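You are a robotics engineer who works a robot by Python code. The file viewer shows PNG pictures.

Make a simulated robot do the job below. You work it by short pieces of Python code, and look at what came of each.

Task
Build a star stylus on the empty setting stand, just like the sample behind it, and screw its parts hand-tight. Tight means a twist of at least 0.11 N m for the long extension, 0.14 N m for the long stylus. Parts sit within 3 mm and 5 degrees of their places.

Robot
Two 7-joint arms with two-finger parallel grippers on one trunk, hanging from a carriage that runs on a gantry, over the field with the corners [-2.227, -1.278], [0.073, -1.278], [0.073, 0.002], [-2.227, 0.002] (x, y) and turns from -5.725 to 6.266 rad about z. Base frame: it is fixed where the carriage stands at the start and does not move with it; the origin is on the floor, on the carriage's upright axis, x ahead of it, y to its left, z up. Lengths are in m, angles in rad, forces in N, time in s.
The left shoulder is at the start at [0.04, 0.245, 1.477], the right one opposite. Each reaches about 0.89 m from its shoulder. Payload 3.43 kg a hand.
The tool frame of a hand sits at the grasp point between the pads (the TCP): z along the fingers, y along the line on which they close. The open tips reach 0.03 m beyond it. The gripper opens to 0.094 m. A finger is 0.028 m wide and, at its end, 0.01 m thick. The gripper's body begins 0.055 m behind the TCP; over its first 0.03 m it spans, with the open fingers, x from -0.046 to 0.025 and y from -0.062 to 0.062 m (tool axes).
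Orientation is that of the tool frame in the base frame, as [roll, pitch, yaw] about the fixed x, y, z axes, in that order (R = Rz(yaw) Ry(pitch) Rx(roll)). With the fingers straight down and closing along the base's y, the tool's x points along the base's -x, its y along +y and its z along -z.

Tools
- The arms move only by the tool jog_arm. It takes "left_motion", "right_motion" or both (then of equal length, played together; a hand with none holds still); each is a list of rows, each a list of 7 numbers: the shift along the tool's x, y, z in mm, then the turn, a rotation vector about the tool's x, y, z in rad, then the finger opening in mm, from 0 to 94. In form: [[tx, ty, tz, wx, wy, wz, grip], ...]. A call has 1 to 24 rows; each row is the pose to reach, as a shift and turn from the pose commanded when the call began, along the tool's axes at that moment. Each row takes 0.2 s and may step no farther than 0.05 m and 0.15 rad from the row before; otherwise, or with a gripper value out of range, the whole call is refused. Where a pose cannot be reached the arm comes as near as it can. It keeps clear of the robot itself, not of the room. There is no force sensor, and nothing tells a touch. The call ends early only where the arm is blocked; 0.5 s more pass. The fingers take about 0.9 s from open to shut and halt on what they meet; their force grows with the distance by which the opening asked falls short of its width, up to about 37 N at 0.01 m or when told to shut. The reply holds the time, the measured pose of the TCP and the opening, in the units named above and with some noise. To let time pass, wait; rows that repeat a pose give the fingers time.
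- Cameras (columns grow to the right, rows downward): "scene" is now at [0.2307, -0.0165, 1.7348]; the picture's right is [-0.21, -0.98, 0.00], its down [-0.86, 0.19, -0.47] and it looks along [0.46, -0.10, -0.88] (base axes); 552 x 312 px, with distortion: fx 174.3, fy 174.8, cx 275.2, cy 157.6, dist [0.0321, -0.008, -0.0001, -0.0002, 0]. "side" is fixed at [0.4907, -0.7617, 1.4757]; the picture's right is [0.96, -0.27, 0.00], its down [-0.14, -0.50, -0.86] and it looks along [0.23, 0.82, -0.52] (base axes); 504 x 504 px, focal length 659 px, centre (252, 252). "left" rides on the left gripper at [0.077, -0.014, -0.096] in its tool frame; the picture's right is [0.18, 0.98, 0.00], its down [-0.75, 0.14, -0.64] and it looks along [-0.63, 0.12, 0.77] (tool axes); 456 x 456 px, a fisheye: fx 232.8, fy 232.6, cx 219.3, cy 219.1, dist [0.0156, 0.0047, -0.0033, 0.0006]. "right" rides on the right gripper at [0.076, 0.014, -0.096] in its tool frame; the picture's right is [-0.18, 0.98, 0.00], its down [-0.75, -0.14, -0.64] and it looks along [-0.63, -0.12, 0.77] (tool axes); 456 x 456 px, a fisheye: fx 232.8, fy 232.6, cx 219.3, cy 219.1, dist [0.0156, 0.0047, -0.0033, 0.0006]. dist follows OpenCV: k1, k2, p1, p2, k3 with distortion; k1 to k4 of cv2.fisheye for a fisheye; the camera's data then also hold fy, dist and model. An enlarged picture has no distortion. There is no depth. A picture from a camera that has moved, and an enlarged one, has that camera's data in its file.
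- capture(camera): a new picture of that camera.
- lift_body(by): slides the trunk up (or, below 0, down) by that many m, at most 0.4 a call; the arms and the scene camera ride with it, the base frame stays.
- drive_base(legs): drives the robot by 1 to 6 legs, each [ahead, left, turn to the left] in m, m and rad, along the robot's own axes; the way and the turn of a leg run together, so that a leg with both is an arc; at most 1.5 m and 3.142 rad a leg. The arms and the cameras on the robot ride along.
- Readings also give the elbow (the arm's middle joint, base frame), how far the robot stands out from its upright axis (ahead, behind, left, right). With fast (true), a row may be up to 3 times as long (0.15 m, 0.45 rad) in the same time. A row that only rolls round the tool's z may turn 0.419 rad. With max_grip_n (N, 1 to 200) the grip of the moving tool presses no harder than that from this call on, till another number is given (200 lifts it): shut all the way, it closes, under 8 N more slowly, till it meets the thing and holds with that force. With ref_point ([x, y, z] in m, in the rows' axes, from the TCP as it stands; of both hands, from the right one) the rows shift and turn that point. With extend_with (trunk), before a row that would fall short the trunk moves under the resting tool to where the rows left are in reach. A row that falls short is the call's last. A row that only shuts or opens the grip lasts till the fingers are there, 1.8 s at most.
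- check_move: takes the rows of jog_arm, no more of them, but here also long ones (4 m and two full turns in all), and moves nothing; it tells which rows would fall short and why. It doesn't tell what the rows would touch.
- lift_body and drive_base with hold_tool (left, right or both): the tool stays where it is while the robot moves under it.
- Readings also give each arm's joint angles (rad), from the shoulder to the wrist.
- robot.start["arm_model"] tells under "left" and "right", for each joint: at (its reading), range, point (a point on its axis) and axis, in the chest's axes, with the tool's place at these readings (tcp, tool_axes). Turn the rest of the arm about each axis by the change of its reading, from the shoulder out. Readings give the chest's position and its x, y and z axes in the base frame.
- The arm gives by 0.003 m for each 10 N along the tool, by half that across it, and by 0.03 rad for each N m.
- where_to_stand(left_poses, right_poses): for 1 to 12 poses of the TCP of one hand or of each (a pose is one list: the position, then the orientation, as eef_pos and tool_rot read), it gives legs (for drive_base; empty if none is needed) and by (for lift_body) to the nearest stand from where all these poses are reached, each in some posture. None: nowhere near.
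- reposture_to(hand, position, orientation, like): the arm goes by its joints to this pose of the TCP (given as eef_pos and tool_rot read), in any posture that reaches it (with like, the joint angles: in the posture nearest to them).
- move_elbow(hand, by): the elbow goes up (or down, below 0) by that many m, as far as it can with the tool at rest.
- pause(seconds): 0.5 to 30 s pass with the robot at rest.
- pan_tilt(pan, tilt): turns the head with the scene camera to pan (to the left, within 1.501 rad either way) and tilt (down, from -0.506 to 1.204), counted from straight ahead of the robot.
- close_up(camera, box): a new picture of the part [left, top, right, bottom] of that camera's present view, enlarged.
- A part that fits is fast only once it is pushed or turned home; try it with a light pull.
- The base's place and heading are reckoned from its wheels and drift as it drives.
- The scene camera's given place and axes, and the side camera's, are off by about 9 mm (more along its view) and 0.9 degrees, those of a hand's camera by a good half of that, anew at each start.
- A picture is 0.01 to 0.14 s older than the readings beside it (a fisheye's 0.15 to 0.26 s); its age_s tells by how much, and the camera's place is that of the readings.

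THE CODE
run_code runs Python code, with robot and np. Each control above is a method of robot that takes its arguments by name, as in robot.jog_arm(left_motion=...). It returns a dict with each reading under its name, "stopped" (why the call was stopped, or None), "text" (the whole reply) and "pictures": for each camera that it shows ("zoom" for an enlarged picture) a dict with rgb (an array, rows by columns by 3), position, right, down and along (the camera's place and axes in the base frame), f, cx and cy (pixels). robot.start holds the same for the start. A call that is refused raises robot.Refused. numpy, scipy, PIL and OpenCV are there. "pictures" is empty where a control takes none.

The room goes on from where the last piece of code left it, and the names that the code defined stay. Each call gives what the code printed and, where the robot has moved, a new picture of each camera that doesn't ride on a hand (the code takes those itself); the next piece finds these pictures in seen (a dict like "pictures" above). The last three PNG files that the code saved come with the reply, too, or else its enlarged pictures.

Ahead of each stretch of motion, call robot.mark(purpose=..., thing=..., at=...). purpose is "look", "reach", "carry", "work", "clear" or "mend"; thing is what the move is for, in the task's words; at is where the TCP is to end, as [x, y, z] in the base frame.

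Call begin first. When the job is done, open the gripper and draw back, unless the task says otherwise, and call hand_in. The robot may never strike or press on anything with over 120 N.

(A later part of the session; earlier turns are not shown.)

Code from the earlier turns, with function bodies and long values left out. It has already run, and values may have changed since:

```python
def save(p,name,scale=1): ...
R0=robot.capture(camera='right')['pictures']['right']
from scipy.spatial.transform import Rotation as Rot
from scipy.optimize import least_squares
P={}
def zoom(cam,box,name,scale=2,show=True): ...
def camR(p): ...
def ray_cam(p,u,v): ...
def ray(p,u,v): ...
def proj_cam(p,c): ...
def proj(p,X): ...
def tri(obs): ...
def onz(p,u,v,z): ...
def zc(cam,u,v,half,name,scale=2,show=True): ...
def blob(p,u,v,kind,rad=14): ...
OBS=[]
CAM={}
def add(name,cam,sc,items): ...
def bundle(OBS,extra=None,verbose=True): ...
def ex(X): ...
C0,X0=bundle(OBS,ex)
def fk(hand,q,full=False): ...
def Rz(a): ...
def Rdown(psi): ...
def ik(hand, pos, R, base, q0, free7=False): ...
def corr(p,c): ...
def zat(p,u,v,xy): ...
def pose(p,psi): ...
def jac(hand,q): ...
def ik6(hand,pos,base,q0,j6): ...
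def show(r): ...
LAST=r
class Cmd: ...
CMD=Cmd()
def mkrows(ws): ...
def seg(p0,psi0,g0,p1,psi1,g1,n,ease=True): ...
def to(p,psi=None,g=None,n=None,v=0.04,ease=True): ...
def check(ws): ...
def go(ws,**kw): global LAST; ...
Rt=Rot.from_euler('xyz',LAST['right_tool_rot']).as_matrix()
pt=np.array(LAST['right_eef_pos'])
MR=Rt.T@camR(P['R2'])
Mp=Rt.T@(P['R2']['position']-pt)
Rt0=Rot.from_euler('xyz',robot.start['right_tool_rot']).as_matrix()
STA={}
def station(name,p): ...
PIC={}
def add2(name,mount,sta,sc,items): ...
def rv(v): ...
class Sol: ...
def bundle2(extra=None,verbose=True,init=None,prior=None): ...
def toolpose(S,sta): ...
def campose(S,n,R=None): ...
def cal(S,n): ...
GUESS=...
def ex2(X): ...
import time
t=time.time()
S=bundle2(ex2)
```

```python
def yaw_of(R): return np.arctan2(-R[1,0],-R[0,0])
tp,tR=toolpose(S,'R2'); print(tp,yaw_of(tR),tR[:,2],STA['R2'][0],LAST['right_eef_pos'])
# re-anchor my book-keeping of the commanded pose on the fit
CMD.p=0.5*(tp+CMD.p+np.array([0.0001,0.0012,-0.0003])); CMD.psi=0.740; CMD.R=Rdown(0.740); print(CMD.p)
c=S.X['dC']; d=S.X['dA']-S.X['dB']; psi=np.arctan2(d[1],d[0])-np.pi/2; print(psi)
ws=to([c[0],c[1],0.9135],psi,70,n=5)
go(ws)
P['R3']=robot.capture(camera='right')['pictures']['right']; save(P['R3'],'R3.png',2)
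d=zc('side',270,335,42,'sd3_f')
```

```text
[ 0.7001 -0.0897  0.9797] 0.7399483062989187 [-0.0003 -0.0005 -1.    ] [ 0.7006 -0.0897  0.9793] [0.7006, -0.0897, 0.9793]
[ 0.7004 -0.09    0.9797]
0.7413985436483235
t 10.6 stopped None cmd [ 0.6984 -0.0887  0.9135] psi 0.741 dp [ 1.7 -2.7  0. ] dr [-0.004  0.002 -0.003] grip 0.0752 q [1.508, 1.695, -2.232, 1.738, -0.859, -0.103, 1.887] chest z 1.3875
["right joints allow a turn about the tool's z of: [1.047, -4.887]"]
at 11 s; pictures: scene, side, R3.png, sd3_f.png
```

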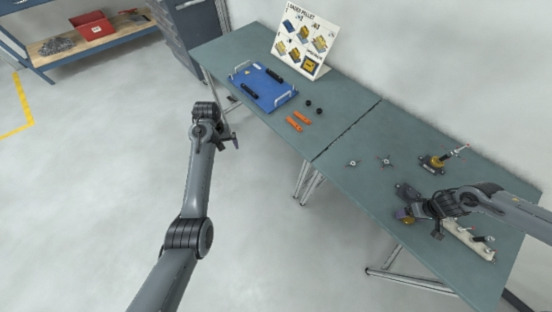

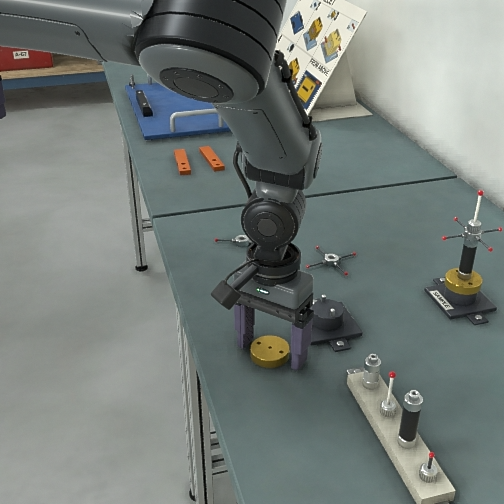

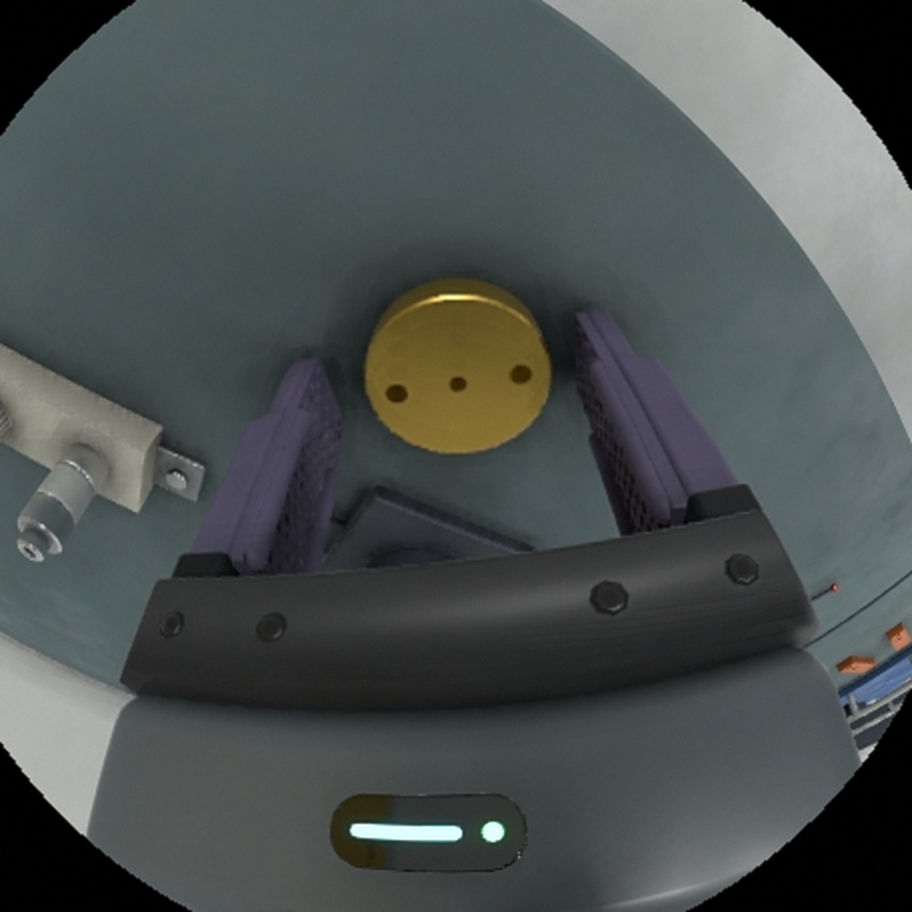

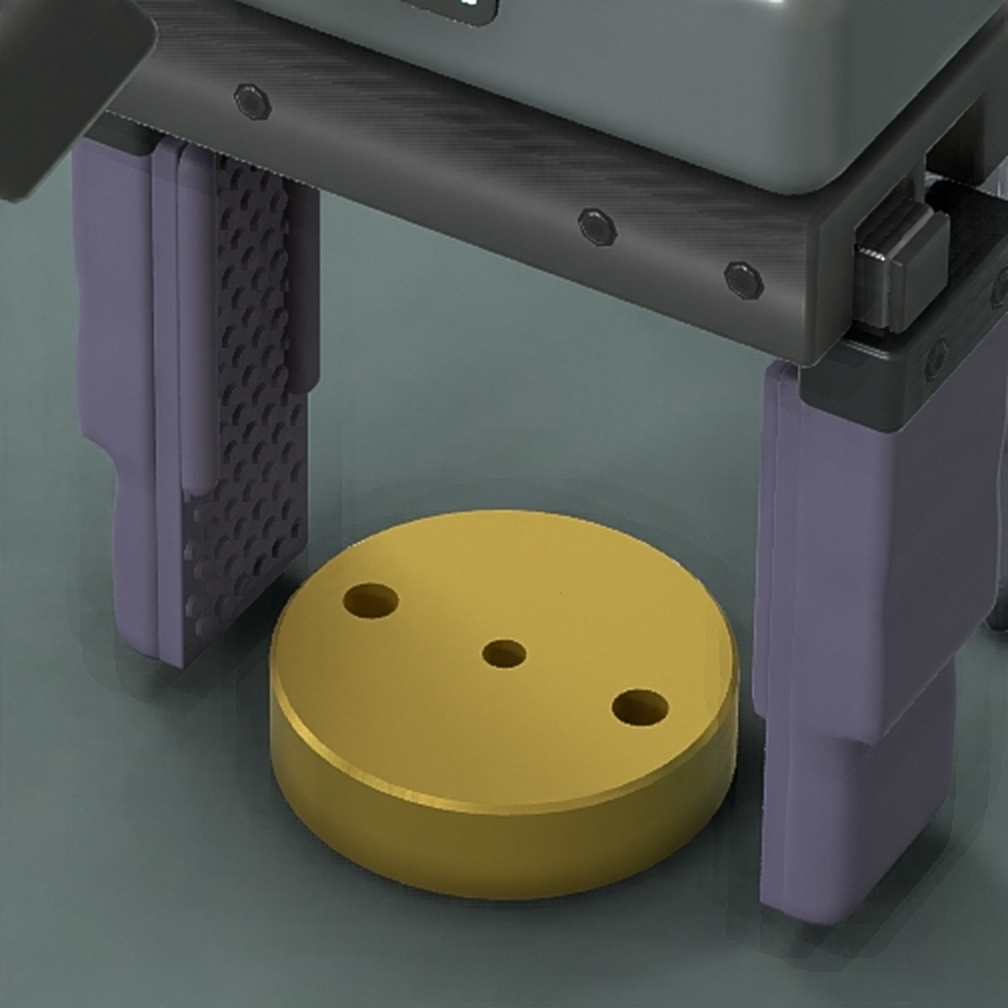

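```python
a=zc('right',229,184,52,'r3_disc'); d=zc('side',270,335,42,'sd3_f2')
print(P['R3']['position'],a['position'],a['age_s'],P['R3']['age_s'])
station('R3',a); print(STA['R3'][0],yaw_of(STA['R3'][1]),STA['R3'][1][:,2])
```

```text
[ 0.6337 -0.131   1.0106] [ 0.6337 -0.131   1.0106] 0.2 0.2
[ 0.6997 -0.0907  0.9152] 0.7400711218590589 [-0.0014 -0.0035 -1.    ]
at 11 s; pictures: r3_disc.png, sd3_f2.png
```

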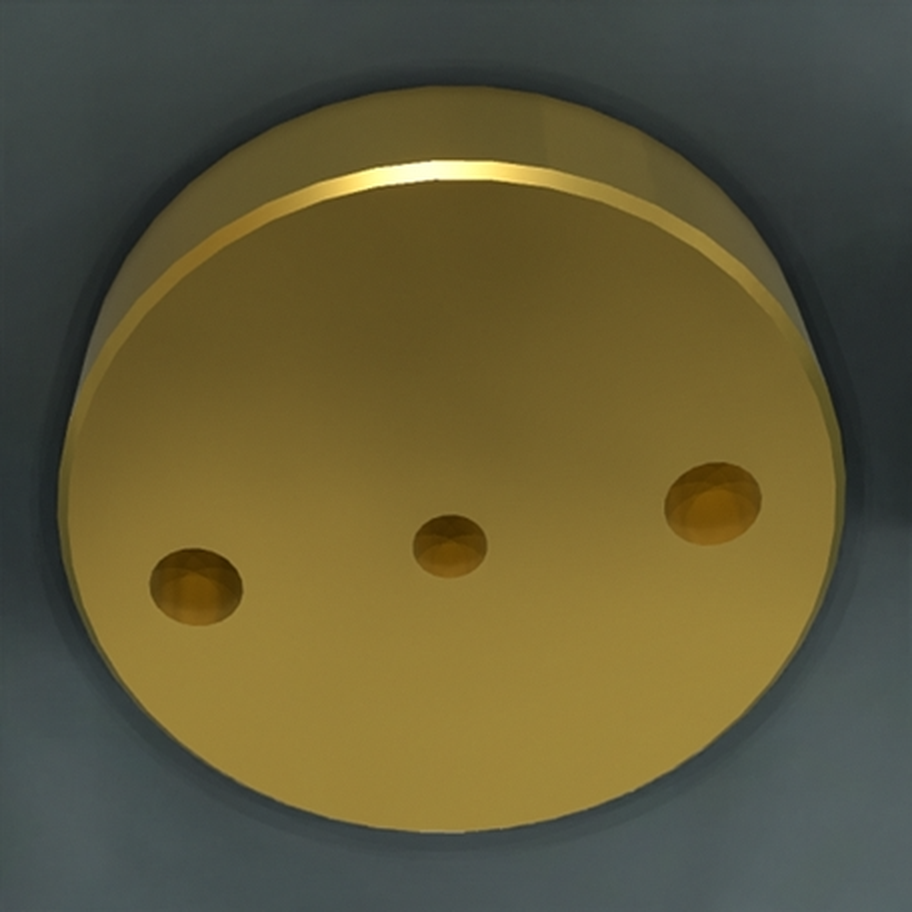

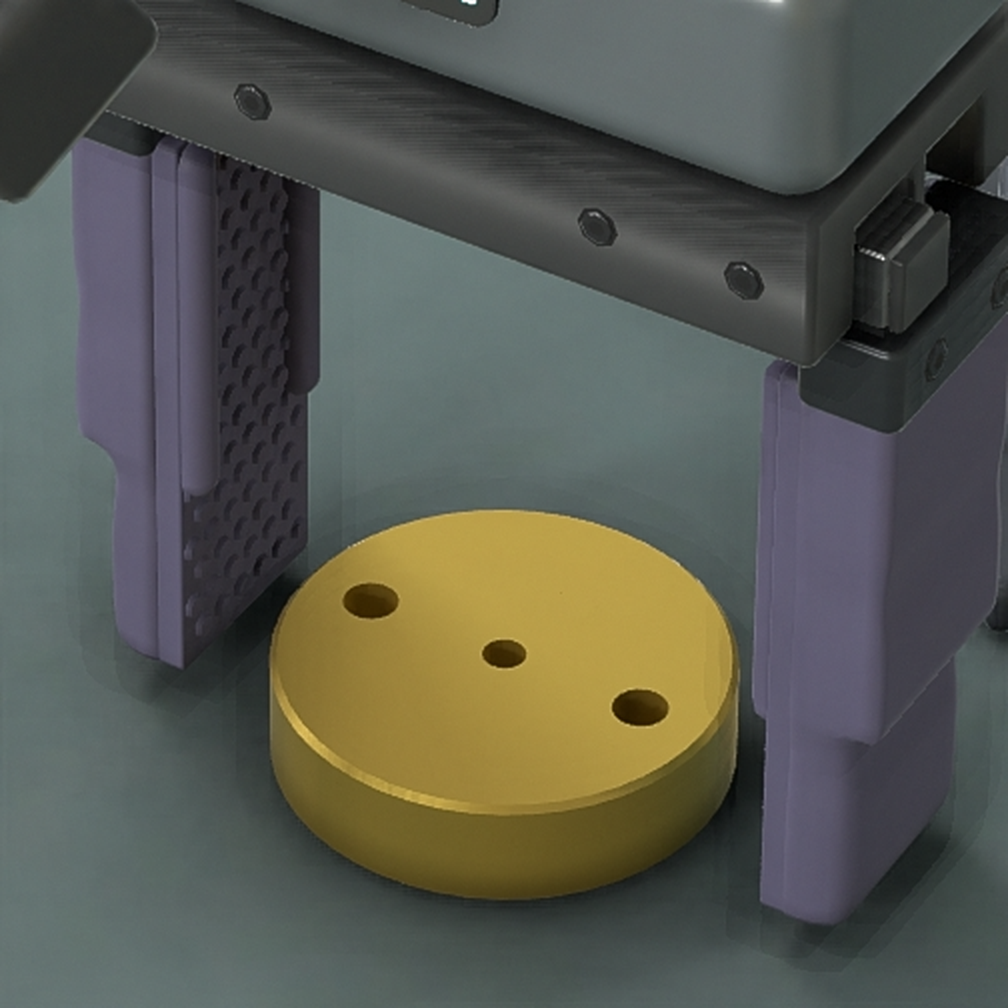

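```python
add2('r3_disc','right','R3',2,[('dA',713,503.5),('dC',450,546),('dB',196.5,587)])
add2('R3','right','R3',2,[('sext',32,547)])
add2('sd3_f2','side','R3',2,[('T_b1',252,101.5),('T_b2',597,227),('T_b3',743,280)])
def rv(v):
    t=np.sqrt(v[0]*v[0]+v[1]*v[1]+v[2]*v[2]); K=np.array([[0,-v[2],v[1]],[v[2],0,-v[0]],[-v[1],v[0],0]])
    if t<1e-9: return np.eye(3)+K
    return np.eye(3)+np.sin(t)/t*K+(1-np.cos(t))/t/t*(K@K)
def Rz(a):
    c,s=np.cos(a),np.sin(a); return np.array([[c,-s,0],[s,c,0],[0,0,1.]])
t=time.time(); S=bundle2(ex2,init=S); print(time.time()-t)
tp,tR=toolpose(S,'R3'); print('tool',tp,yaw_of(tR),tR[:,2],'disc in tool',tR.T@(S.X['dC']-tp))
```

```text
res ('R3', 'sext') [-1.7226  2.8538]
cost 39.29267952740818 n 322 159
left [ 0.0032 -0.0033 -0.0073  0.0062  0.0144  0.0014]
right [-0.003  -0.0008  0.008   0.0031 -0.0068  0.0021]
scene [-0.0017 -0.003  -0.021  -0.0019  0.0017 -0.0004]
side [-0.002  -0.001  -0.0017 -0.005  -0.0055  0.0015]
L0 [-0.0002  0.0001 -0.      0.0003  0.0003  0.0002]
R0 [ 0.0002 -0.0003 -0.0003 -0.001  -0.      0.    ]
R1 [ 0.0003  0.     -0.0001  0.0001 -0.      0.0007]
R2 [-0.0006 -0.0003  0.0005 -0.0002  0.0015 -0.0006]
R3 [ 0.0002  0.0004 -0.0002  0.0003 -0.0007 -0.0001]
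S0 [ 0.      0.0001  0.      0.0001 -0.0003 -0.    ]
S1 [ 0.0001 -0.      0.     -0.0004  0.0001  0.    ]
drift [ 0.0001 -0.0008  0.0018]
T_b0 [ 0.0226  0.0394 -0.0618]
T_b1 [ 0.0226  0.0216 -0.0618]
T_b2 [ 0.0226 -0.0216 -0.0618]
T_b3 [ 0.0225 -0.0394 -0.0618]
T_tipP [0.0136 0.0395 0.03  ]
bL [0.798  0.0055 0.8858]
bR [ 0.7986 -0.0984  0.8858]
dA [ 0.6861 -0.0758  0.8929]
dB [ 0.7103 -0.1023  0.8929]
dC [ 0.6982 -0.089   0.8929]
ext [ 0.7992 -0.296   0.9717]
mT [ 1.0176 -0.0454  1.065 ]
mXm [ 0.9718 -0.0455  0.9991]
mXp [ 1.0637 -0.0451  0.9992]
mYm [ 1.0177 -0.0914  0.9992]
mYp [1.0174 0.001  0.9992]
mbR [ 1.0179 -0.0972  0.8858]
mhR [ 1.0177 -0.0632  0.9231]
pL [ 0.7982 -0.0284  0.9198]
pR [ 0.7982 -0.0642  0.9198]
sC [0.8662 0.1102 0.8913]
sXm [0.821  0.102  0.8857]
sXp [0.9115 0.1185 0.8858]
sYm [0.8742 0.0649 0.8858]
sYp [0.8578 0.1555 0.8858]
sext [ 0.7989 -0.1959  0.9414]
ssty [ 0.7995 -0.3457  0.9288]
sty [ 0.7992 -0.2459  0.9547]
tA [0.694  0.2284 0.8857]
tB [0.7802 0.1973 0.8858]
7.248037338256836
tool [ 0.6999 -0.0903  0.915 ] 0.7399760570407848 [-0.0007 -0.0031 -1.    ] disc in tool [0.0004 0.0021 0.0221]
at 11 s; pictures: none, as the robot has not moved
```

```python
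p=CMD.p+np.array([-0.001,0.001,-0.001])
go([(p,CMD.psi,62),(p,CMD.psi,0)],max_grip_n=20)
P['R4']=robot.capture(camera='right')['pictures']['right']
a=zc('right',229,184,52,'r4_disc'); d=zc('side',270,335,42,'sd4_f')
```

```text
t 11.9 stopped None cmd [ 0.6974 -0.0877  0.9125] psi 0.741 dp [ 1.5 -0.4  0.5] dr [-0.004  0.002 -0.003] grip 0.0536 q [1.508, 1.691, -2.231, 1.744, -0.859, -0.108, 1.894] chest z 1.3875
["right joints allow a turn about the tool's z of: [1.047, -4.887]"]
at 12 s; pictures: scene, side, r4_disc.png, sd4_f.png
```

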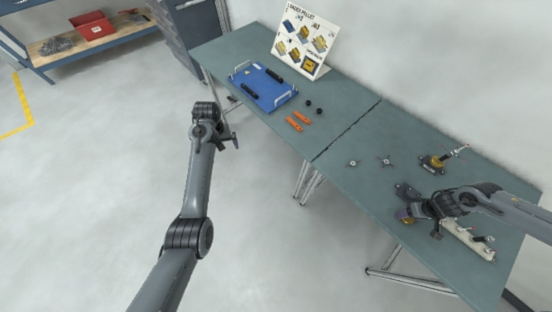

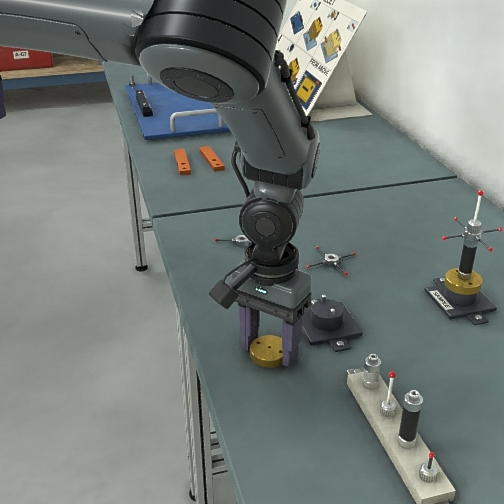

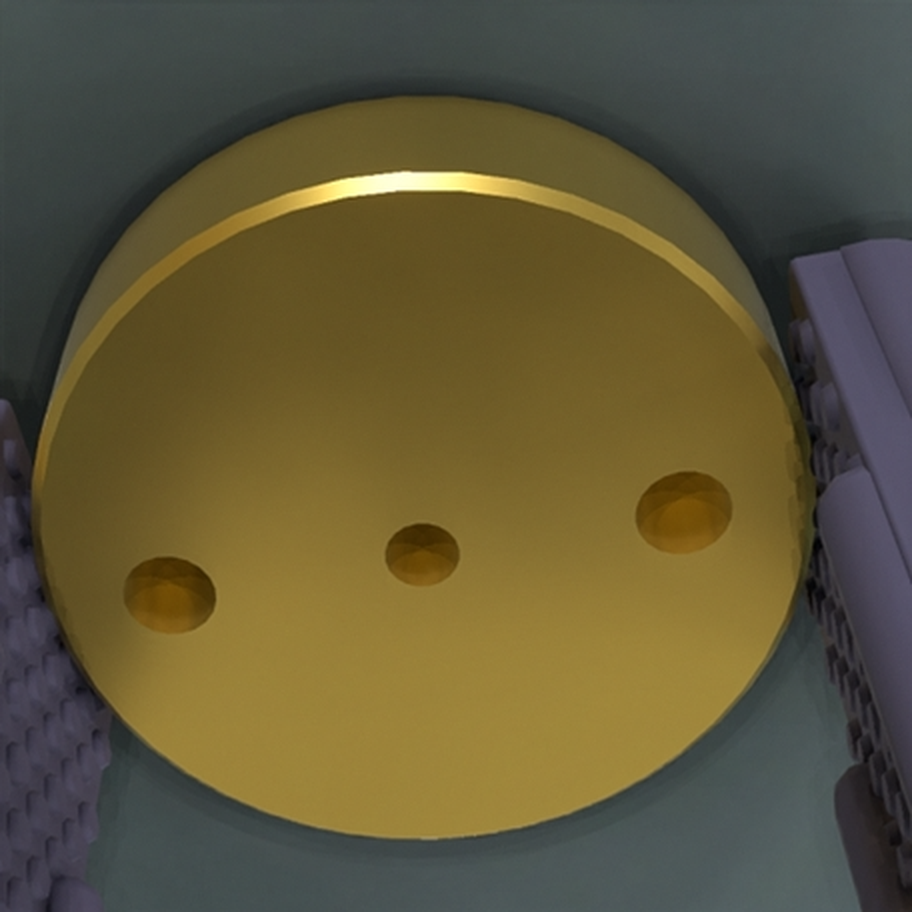

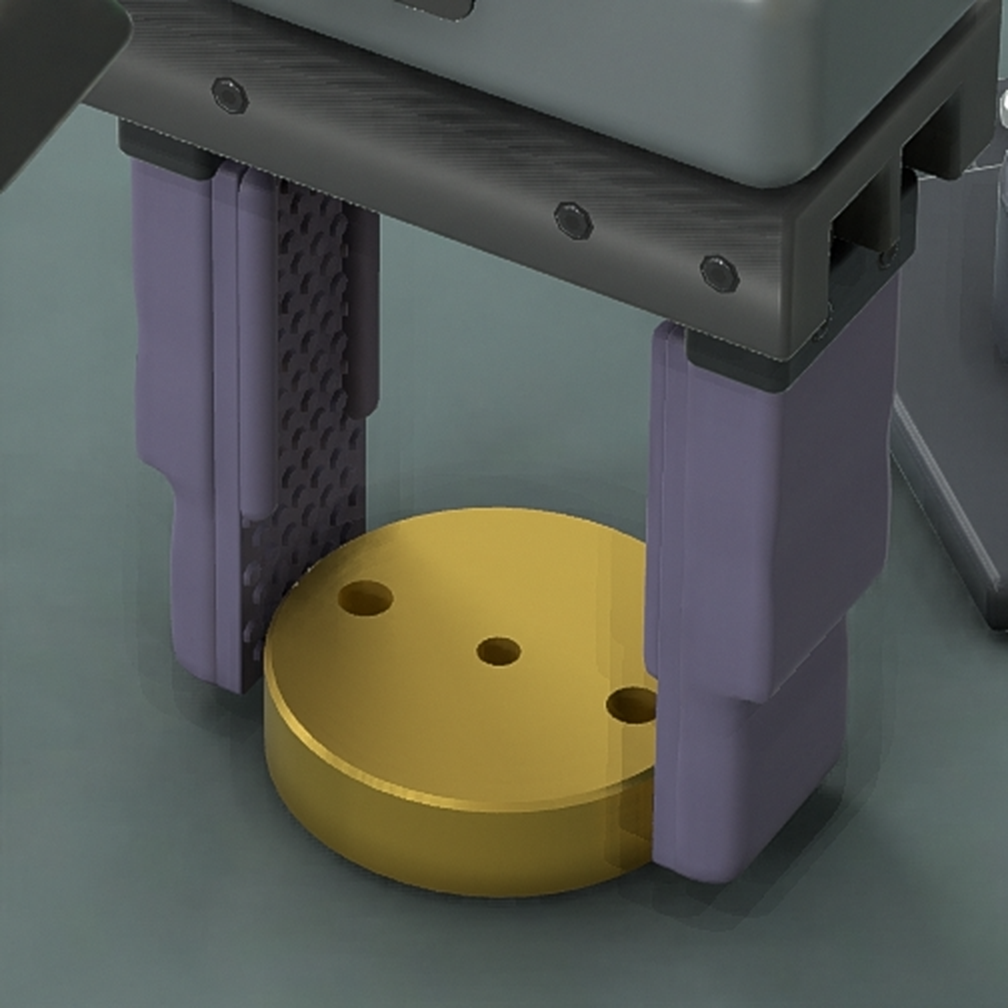

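```python
station('R4',P['r4_disc'])
add2('r4_disc','right','R4',2,[('T_dA',684,512.5),('T_dC',422.5,554.5),('T_dB',170,595)])
add2('sd4_f','side','R4',2,[('T_b1',230.5,95),('T_b2',574,220),('T_b3',719.5,273.5),('T_dA',365,597.5),('T_dC',498.5,651)])
GUESS.update(T_dA=[0,0.018,0.021],T_dC=[0,0,0.021],T_dB=[0,-0.018,0.021])
def bez(ctrl,psi1,g1,n,psi_win=(0,1),g_win=None):
    ctrl=[CMD.p]+[np.array(c,float) for c in ctrl]
    def B(s):
        q=list(ctrl)
        while len(q)>1: q=[a+(b-a)*s for a,b in zip(q[:-1],q[1:])]
        return q[0]
    ss=np.linspace(0,1,400); pts=np.array([B(s) for s in ss]); L=np.r_[0,np.cumsum(np.linalg.norm(np.diff(pts,axis=0),axis=1))]
    out=[]
    for i in range(1,n+1):
        s=i/n; e=0.4*s+0.6*(3*s*s-2*s**3)
        p=B(np.interp(e*L[-1],L,ss)); w=np.clip((s-psi_win[0])/(psi_win[1]-psi_win[0]),0,1)
        g=g1 if (g_win is None or s>=g_win) else CMD.g
        out.append((p,CMD.psi+(psi1-CMD.psi)*w,g))
    return out
STAND=0.5*(S.X['pL']+S.X['pR']); print(STAND)
end=np.array([STAND[0],STAND[1],0.966])
ws=bez([CMD.p+[0,0,0.07],[0.73,-0.075,0.99],end],0.0,0,9,psi_win=(0.1,0.9))
for w in ws: print(w)
r=check(ws)
if 'every row' in r['text']:
    robot.mark(purpose='carry',thing='gold adapter plate',at=[float(STAND[0]),float(STAND[1]),0.944])
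    go(ws)
    P['R5']=robot.capture(camera='right')['pictures']['right']; save(P['R5'],'R5.png',2)
    d=zc('side',327,290,42,'sd5_f')
```

```text
[ 0.7982 -0.0463  0.9198]
(array([ 0.6977, -0.0876,  0.9226]), np.float64(0.7311013416532078), 0)
(array([ 0.6993, -0.0869,  0.938 ]), np.float64(0.6281293217020518), 0)
(array([ 0.7048, -0.0848,  0.9564]), np.float64(0.5251573017508958), 0)
(array([ 0.7181, -0.0794,  0.9723]), np.float64(0.4221852817997398), 0)
(array([ 0.738 , -0.0713,  0.9782]), np.float64(0.31921326184858373), 0)
(array([ 0.7579, -0.0631,  0.977 ]), np.float64(0.21624124189742777), 0)
(array([ 0.7755, -0.0558,  0.9731]), np.float64(0.11326922194627165), 0)
(array([ 0.7893, -0.05  ,  0.969 ]), np.float64(0.010297201995115635), 0)
(array([ 0.7982, -0.0463,  0.966 ]), np.float64(0.0), 0)
every row is in reach
t 14.2 stopped None cmd [ 0.7982 -0.0463  0.966 ] psi 0.000 dp [-0.2 -1.   1.6] dr [ 0.003 -0.003 -0.003] grip 0.0536 q [1.543, 1.538, -2.061, 1.424, -1.052, 0.07, 2.532] chest z 1.3875
["right joints allow a turn about the tool's z of: [0.349, -5.411]"]
at 14 s; pictures: scene, side, R5.png, sd5_f.png
```

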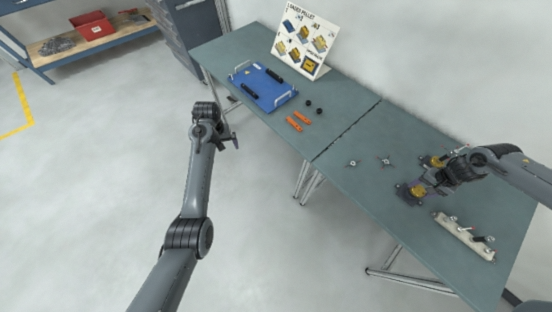

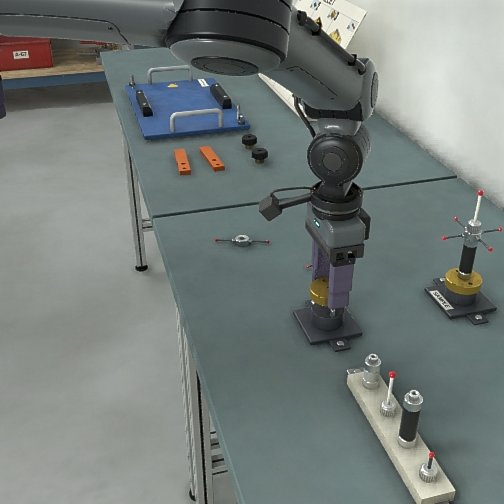

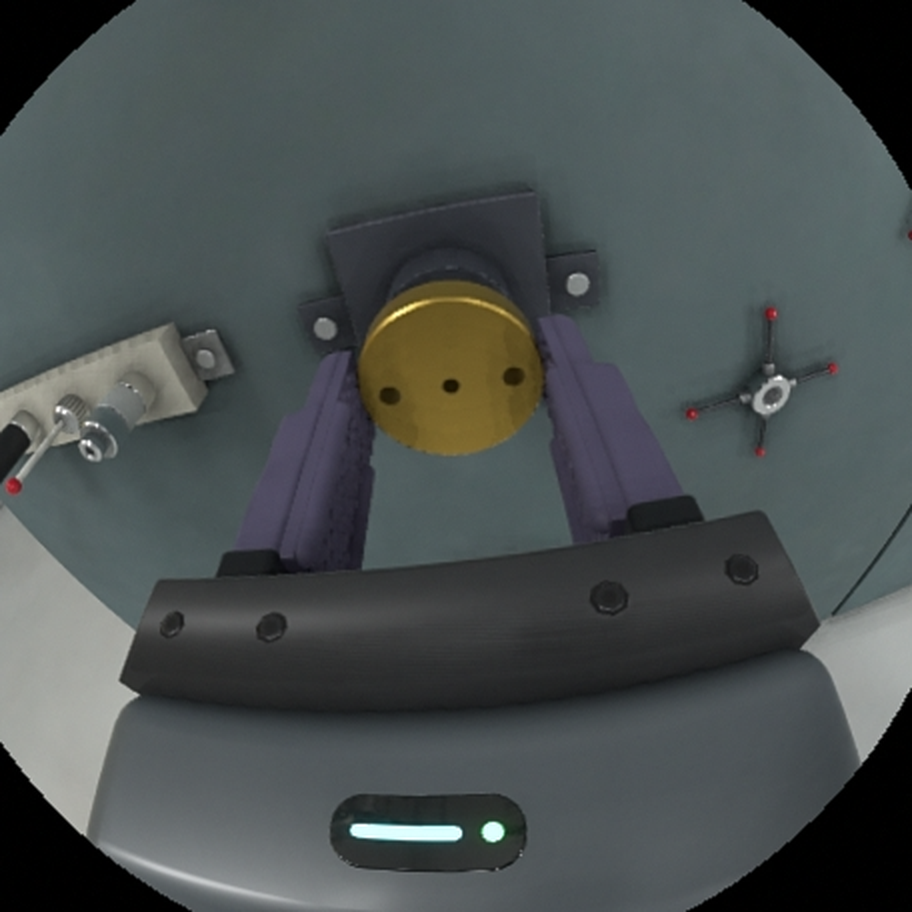

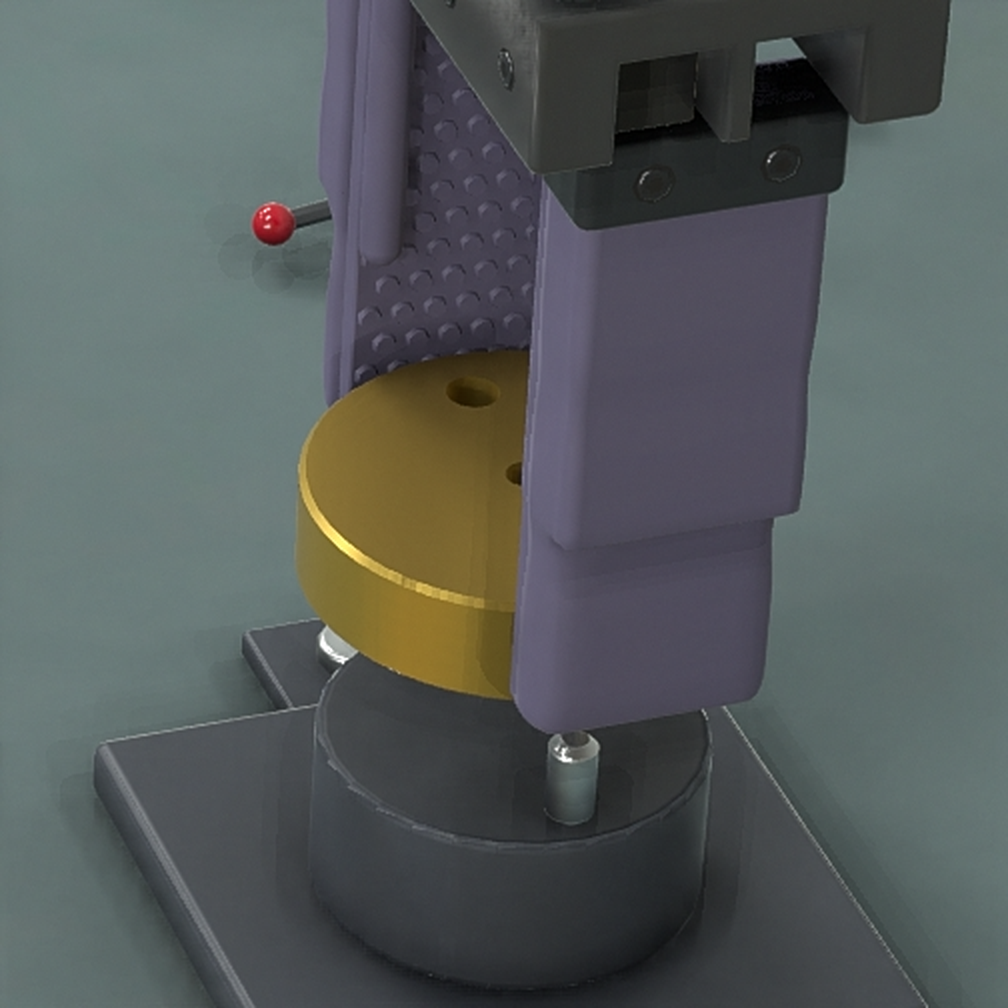

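```python
a=zc('right',226,165,75,'r5_disc'); b=zc('right',380,192,50,'r5_star'); c=zc('right',58,215,56,'r5_rack')
station('R5',a)
```

```text
at 14 s; pictures: r5_disc.png, r5_star.png, r5_rack.png
```

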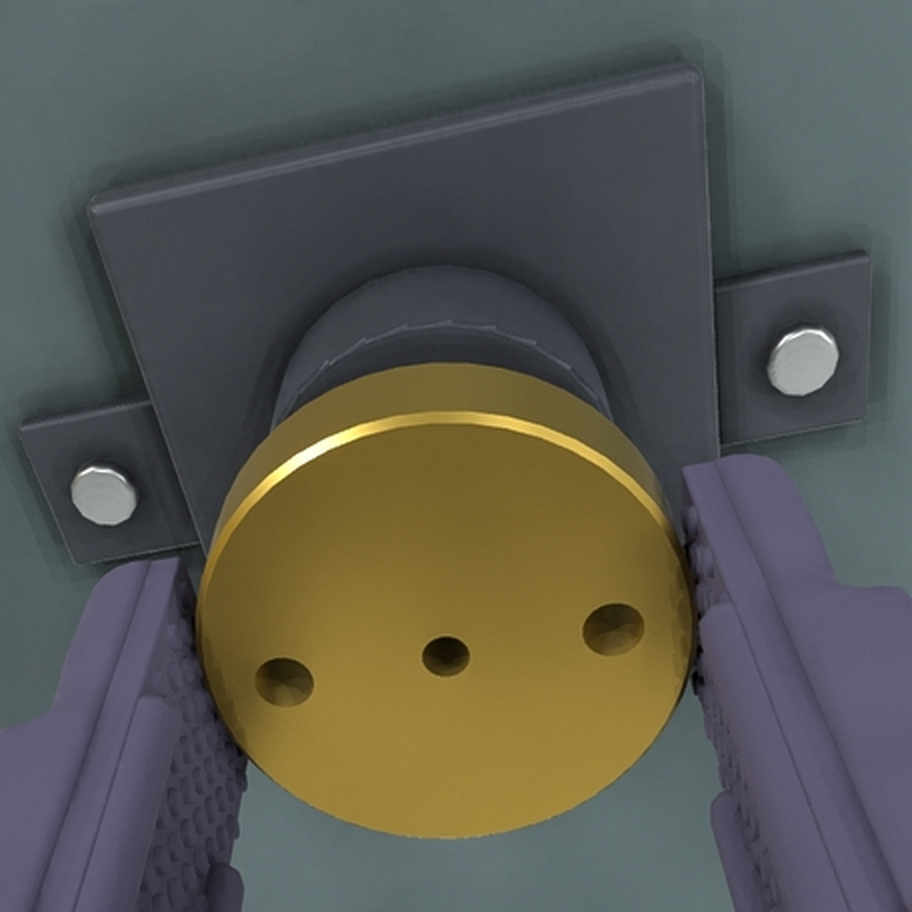

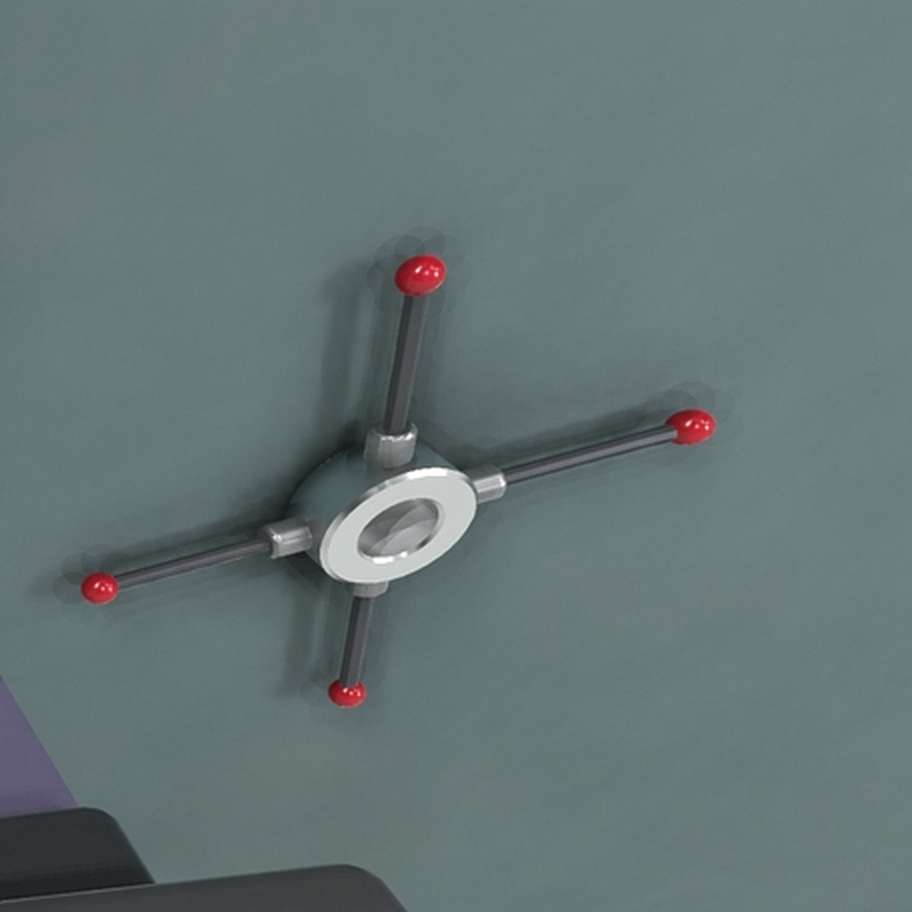

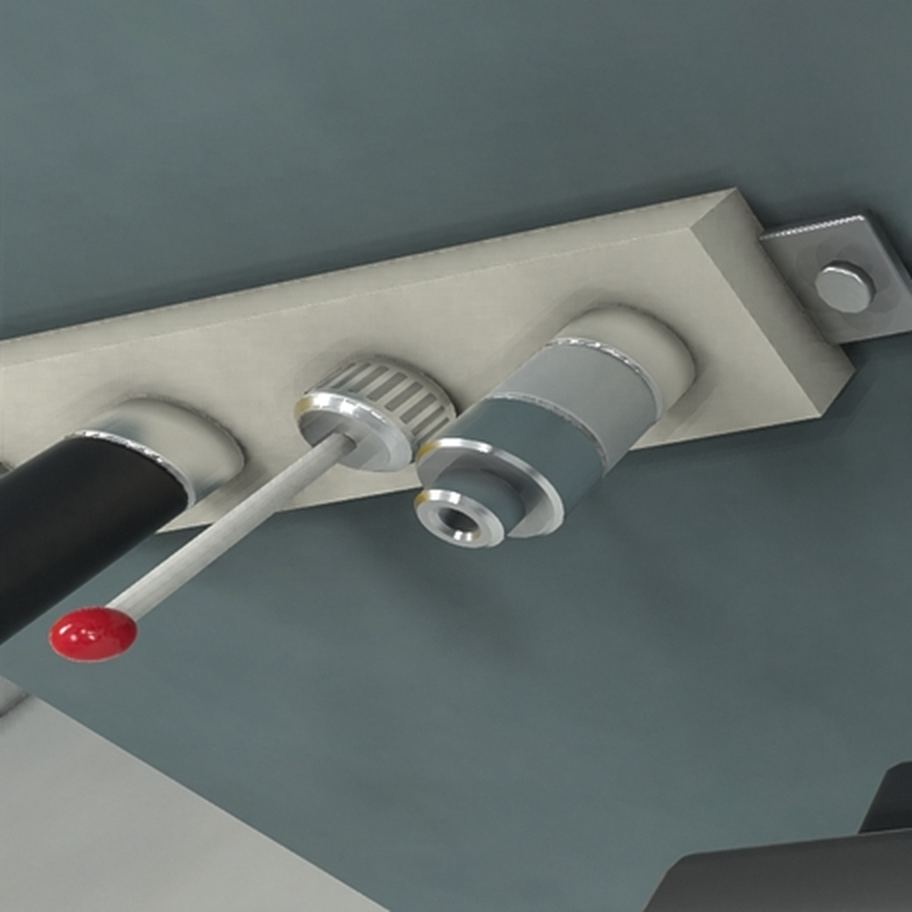

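```python
add2('r5_disc','right','R5',2,[('T_dA',613.5,629.5),('T_dC',446,656.5),('T_dB',285,682.5),('bR',103,496.5),('bL',804,363.5)])
add2('r5_star','right','R5',2,[('sXm',420,275,'red',18),('sYp',691,427,'red',18),('sYm',99,588,'red',14),('sXp',347,693,'red',14),('sC',399,529)])
add2('r5_rack','right','R5',2,[('sty',93,634,'red',30),('sext',457,522)])
add2('sd5_f','side','R5',2,[('T_dA',473.5,391.5),('T_b3',505.5,68)])
def ex3(X):
    r=ex2(X)
    r+=list((0.5*(X['T_dA']+X['T_dB'])-X['T_dC'])/0.00005)+list((0.5*(X['dA']+X['dB'])-X['dC'])/0.00005)
    r+=[(np.linalg.norm(X['T_dA']-X['T_dB'])-np.linalg.norm(X['dA']-X['dB']))/0.00005]
    r+=list((0.5*(X['bL']+X['bR'])-0.5*(X['pL']+X['pR']))[:2]/0.0001)
    return r
S=bundle2(ex3,init=S)
def held(S,sta,names):
    tp,tR=toolpose(S,sta); print('tool',tp,'psi %.4f'%yaw_of(tR),tR[:,2],'cmd',CMD.p); return [tp+tR@S.X[n] for n in names]
A,B=held(S,'R5',['T_dA','T_dB']); print(A,B,'err mm',(A-S.X['pL'])*1000,(B-S.X['pR'])*1000)
```

```text
res ('R3', 'sext') [-1.6378  2.9483]
cost 48.95610840372779 n 387 180
left [ 0.0031 -0.0036 -0.0079  0.0064  0.0139  0.0019]
right [-0.0032 -0.001   0.0068  0.0038 -0.007   0.0031]
scene [-0.0019 -0.0023 -0.0217 -0.0017  0.0022  0.0002]
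side [-0.0034 -0.0018 -0.0025 -0.0058 -0.0046  0.0019]
L0 [-0.0002  0.0001 -0.      0.0003  0.0003  0.0002]
R0 [ 0.0002 -0.0003 -0.0003 -0.0022 -0.0002  0.    ]
R1 [ 0.0003  0.0001 -0.0003  0.0003  0.0001  0.0007]
R2 [-0.0009 -0.0005  0.0003 -0.0004  0.0012 -0.0007]
R3 [-0.0001  0.0002 -0.0004  0.0003 -0.0007 -0.0001]
R4 [ 0.0011  0.0002  0.0001  0.0008 -0.0002 -0.0001]
R5 [-0.0003  0.0001  0.0004  0.0005  0.0012  0.0002]
S0 [ 0.      0.0001  0.0001 -0.0001 -0.0003  0.    ]
S1 [ 0.     -0.     -0.     -0.0003  0.0002 -0.    ]
drift [-0.     -0.0011  0.0014]
T_b0 [ 0.0236  0.0393 -0.0625]
T_b1 [ 0.0236  0.0216 -0.0624]
T_b2 [ 0.0236 -0.0216 -0.0625]
T_b3 [ 0.0236 -0.0393 -0.0625]
T_dA [0.001  0.0181 0.0213]
T_dB [ 0.0012 -0.0178  0.0213]
T_dC [0.0011 0.0001 0.0213]
T_tipP [0.0139 0.0399 0.03  ]
bL [0.7972 0.0046 0.8861]
bR [ 0.7976 -0.0992  0.8861]
dA [ 0.6851 -0.0767  0.8932]
dB [ 0.7094 -0.1032  0.8932]
dC [ 0.6972 -0.0899  0.8932]
ext [ 0.798  -0.297   0.9722]
mT [ 1.0168 -0.0466  1.0654]
mXm [ 0.9709 -0.0466  0.9994]
mXp [ 1.0628 -0.0464  0.9994]
mYm [ 1.0169 -0.0926  0.9995]
mYp [ 1.0166 -0.0002  0.9995]
mbR [ 1.0171 -0.0985  0.8861]
mhR [ 1.0169 -0.0644  0.9233]
pL [ 0.7974 -0.0294  0.9201]
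pR [ 0.7973 -0.0652  0.9201]
sC [0.8655 0.109  0.8913]
sXm [0.8203 0.101  0.8859]
sXp [0.9108 0.1174 0.8859]
sYm [0.8735 0.0638 0.886 ]
sYp [0.8571 0.1544 0.886 ]
sext [ 0.7979 -0.1969  0.9418]
ssty [ 0.7982 -0.3468  0.9293]
sty [ 0.7981 -0.2469  0.9552]
tA [0.6933 0.2275 0.8859]
tB [0.7796 0.1964 0.886 ]
tool [ 0.7975 -0.0476  0.9678] psi -0.0032 [ 0.0008  0.0029 -1.    ] cmd [ 0.7982 -0.0463  0.966 ]
[ 0.7966 -0.0295  0.9466] [ 0.7963 -0.0654  0.9465] err mm [-0.7931 -0.1349 26.4669] [-1.0069 -0.2178 26.3841]
at 14 s; pictures: none, as the robot has not moved
```

```python
go(to(CMD.p+[0.0009,0.0002,-0.012],CMD.psi+0.003,0,n=3))
a=zc('right',226,175,75,'r6_disc'); station('R6',a); d=zc('side',327,290,42,'sd6_f')
```

```text
t 15.0 stopped None cmd [ 0.7991 -0.0461  0.954 ] psi 0.003 dp [ 1.2 -1.   1.3] dr [ 0.003 -0.003 -0.006] grip 0.0536 q [1.511, 1.515, -2.077, 1.403, -1.009, 0.086, 2.539] chest z 1.3875
["right joints allow a turn about the tool's z of: [0.349, -5.585]"]
at 15 s; pictures: scene, side, r6_disc.png, sd6_f.png
```

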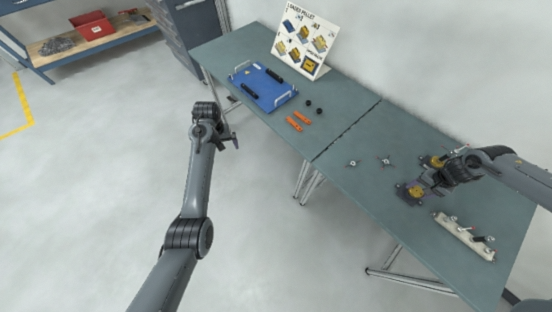

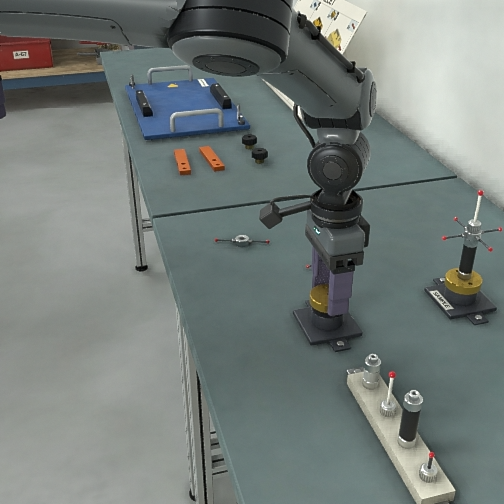

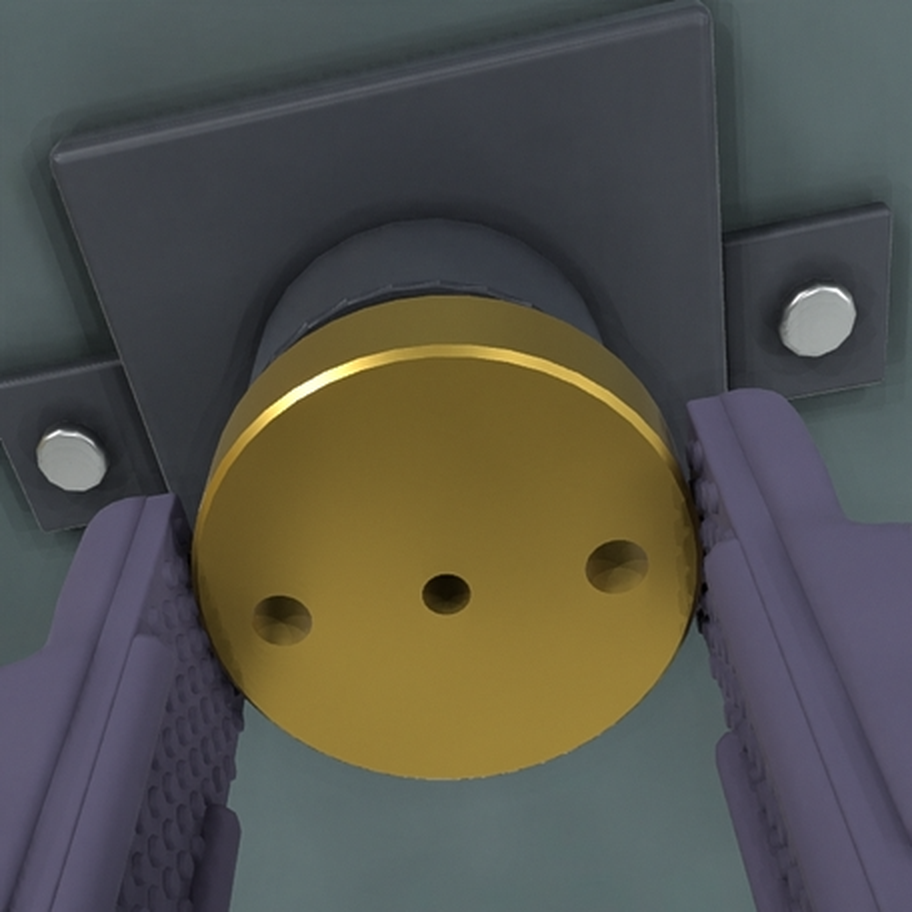

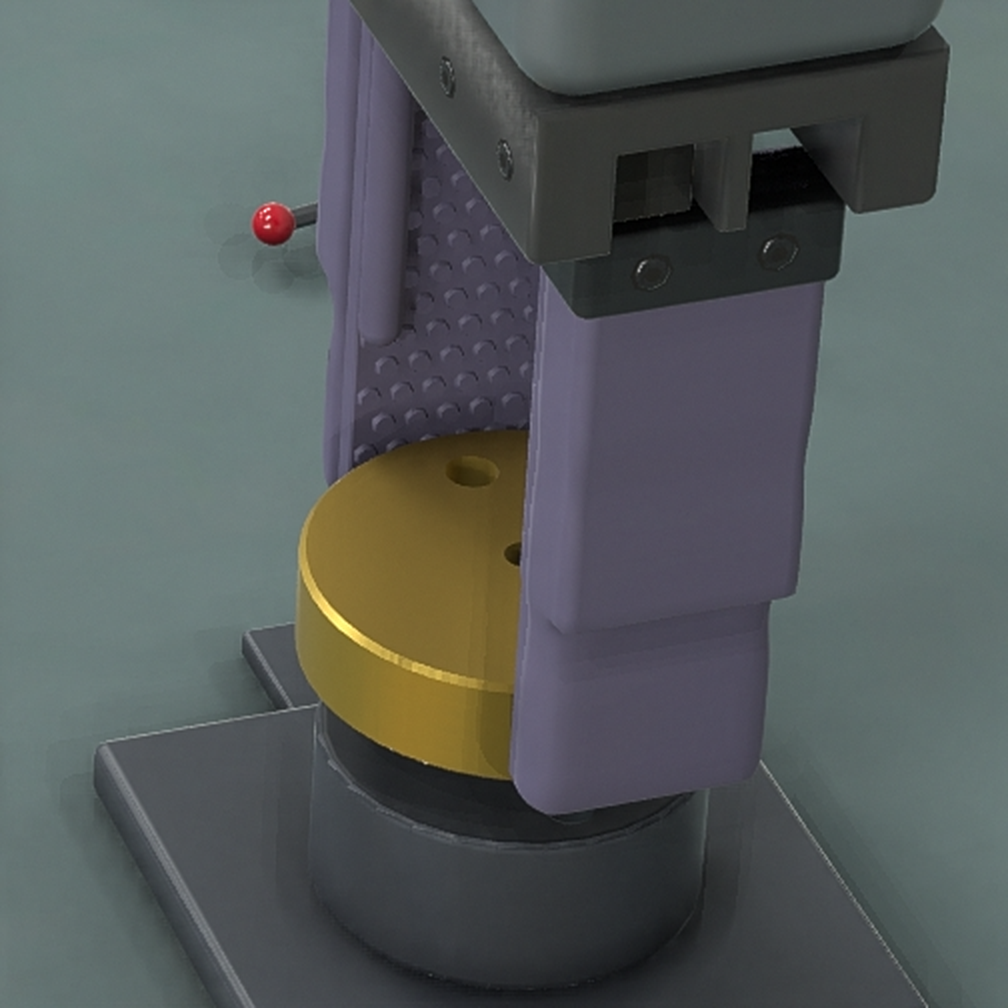

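```python
add2('r6_disc','right','R6',2,[('T_dA',617,567),('T_dC',446,594),('T_dB',282.5,620.5),('bR',71,461),('bL',818.5,323)])
add2('sd6_f','side','R6',2,[('T_dA',472,471),('T_b3',504.5,159),('T_b2',447,77)])
def locate(S,sta):
    ob=[o for o in OBS if PIC[o[0]][1]==sta and o[1] in S.X]
    def res(c):
        S.S[sta]=c; tp,tR=toolpose(S,sta); r=[]
        for n,pt,u,v,s in ob:
            o,Rc=campose(S,n); W=tp+tR@S.X[pt] if pt.startswith('T_') else S.X[pt]
            r+=list((proj_cam(P[n],(W-o)@Rc)[0]-[u,v])/s)
        return np.r_[r,c[:3]/0.0007,c[3:]/0.0013]
    s=least_squares(res,np.zeros(6),x_scale=0.001,loss='soft_l1',f_scale=1.5); r=res(s.x); print('locate',sta,s.x,'max res %.1f'%np.abs(r).max())
locate(S,'R6')
A,B=held(S,'R6',['T_dA','T_dB']); print(A,B,'err mm',(A-S.X['pL'])*1000,(B-S.X['pR'])*1000)
```

```text
locate R6 [ 0.0003  0.0011 -0.0011  0.0004 -0.0011  0.0002] max res 4.8
tool [ 0.7987 -0.0467  0.9556] psi -0.0015 [ 0.0017  0.0035 -1.    ] cmd [ 0.7991 -0.0461  0.954 ]
[ 0.7977 -0.0286  0.9344] [ 0.7975 -0.0645  0.9343] err mm [ 0.3168  0.8002 14.2931] [ 0.1634  0.7171 14.1893]
at 15 s; pictures: none, as the robot has not moved
```

```python
S=bundle2(ex3,init=S)
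A,B=held(S,'R6',['T_dA','T_dB']); print(A,B,'err mm',(A-S.X['pL'])*1000,(B-S.X['pR'])*1000)
for n in ('r4_disc','r5_disc','r6_disc'):
    print(n,P[n]['f'],P[n]['cx'],P[n]['cy'],[np.round(ray_cam(P[n],o[2],o[3]),5) for o in OBS if o[0]==n and o[1].startswith('T_')])
```

```text
res ('R3', 'sext') [-1.6274  2.8973]
res ('r6_disc', 'bL') [ 3.5147 -0.0789]
cost 58.071533801004655 n 409 186
left [ 0.0029 -0.0036 -0.0083  0.0066  0.0137  0.0021]
right [-0.0032 -0.0012  0.0065  0.0038 -0.0072  0.0034]
scene [-0.0018 -0.0022 -0.0219 -0.0019  0.0024  0.0005]
side [-0.0039 -0.002  -0.0025 -0.0058 -0.0045  0.0022]
L0 [-0.0002  0.0001 -0.      0.0003  0.0004  0.0002]
R0 [ 0.0002 -0.0003 -0.0002 -0.0022 -0.0001  0.0001]
R1 [ 0.0003 -0.     -0.0002  0.0002  0.      0.0006]
R2 [-0.001  -0.0006  0.0005 -0.0008  0.0013 -0.001 ]
R3 [-0.0002  0.0001 -0.0002  0.0001 -0.0007 -0.0001]
R4 [ 0.0011  0.0003  0.0003  0.0009 -0.0001 -0.0001]
R5 [-0.0004 -0.0003  0.0006  0.0004  0.0013  0.0002]
R6 [ 0.0002  0.0007 -0.0008  0.0005 -0.0008  0.0002]
S0 [ 0.      0.0001  0.0001 -0.0001 -0.0004  0.    ]
S1 [ 0.     -0.      0.     -0.0003  0.0002 -0.0001]
drift [-0.     -0.0013  0.0014]
T_b0 [ 0.024   0.0393 -0.0626]
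T_b1 [ 0.024   0.0215 -0.0626]
T_b2 [ 0.024  -0.0216 -0.0626]
T_b3 [ 0.024  -0.0393 -0.0626]
T_dA [0.0014 0.0181 0.0212]
T_dB [ 0.0016 -0.0178  0.0211]
T_dC [0.0015 0.0001 0.0211]
T_tipP [0.014  0.0401 0.03  ]
bL [0.7968 0.004  0.8864]
bR [ 0.797  -0.0995  0.8864]
dA [ 0.6847 -0.077   0.8937]
dB [ 0.7089 -0.1035  0.8937]
dC [ 0.6968 -0.0903  0.8937]
ext [ 0.7974 -0.2973  0.9725]
mT [ 1.0162 -0.0471  1.0657]
mXm [ 0.9704 -0.0471  0.9997]
mXp [ 1.0622 -0.0469  0.9998]
mYm [ 1.0163 -0.093   0.9998]
mYp [ 1.016  -0.0007  0.9998]
mbR [ 1.0165 -0.0989  0.8864]
mhR [ 1.0163 -0.0649  0.9237]
pL [ 0.7969 -0.0298  0.9205]
pR [ 0.7968 -0.0656  0.9205]
sC [0.8651 0.1085 0.8917]
sXm [0.8199 0.1005 0.8863]
sXp [0.9103 0.1168 0.8863]
sYm [0.873  0.0633 0.8864]
sYp [0.8567 0.1539 0.8864]
sext [ 0.7974 -0.1972  0.9422]
ssty [ 0.7977 -0.347   0.9297]
sty [ 0.7975 -0.2472  0.9556]
tA [0.693  0.2271 0.8863]
tB [0.7792 0.1958 0.8864]
tool [ 0.7986 -0.0471  0.9558] psi -0.0015 [ 0.0014  0.0036 -1.    ] cmd [ 0.7991 -0.0461  0.954 ]
[ 0.7973 -0.0289  0.9347] [ 0.7971 -0.0648  0.9347] err mm [ 0.4109  0.8869 14.176 ] [ 0.2182  0.795  14.1457]
r4_disc 955.9 183.9 384.1 [array([ 0.1618, -0.1308,  0.9781]), array([ 0.0284, -0.111 ,  0.9934]), array([-0.1025, -0.0897,  0.9907])]
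r5_disc 612.5 205.9 396.6 [array([ 0.1611, -0.1307,  0.9782]), array([ 0.0277, -0.1109,  0.9935]), array([-0.1026, -0.0895,  0.9907])]
r6_disc 623.5 205.8 366.8 [array([ 0.1611, -0.1307,  0.9782]), array([ 0.0274, -0.1112,  0.9934]), array([-0.1026, -0.0898,  0.9907])]
at 15 s; pictures: none, as the robot has not moved
```

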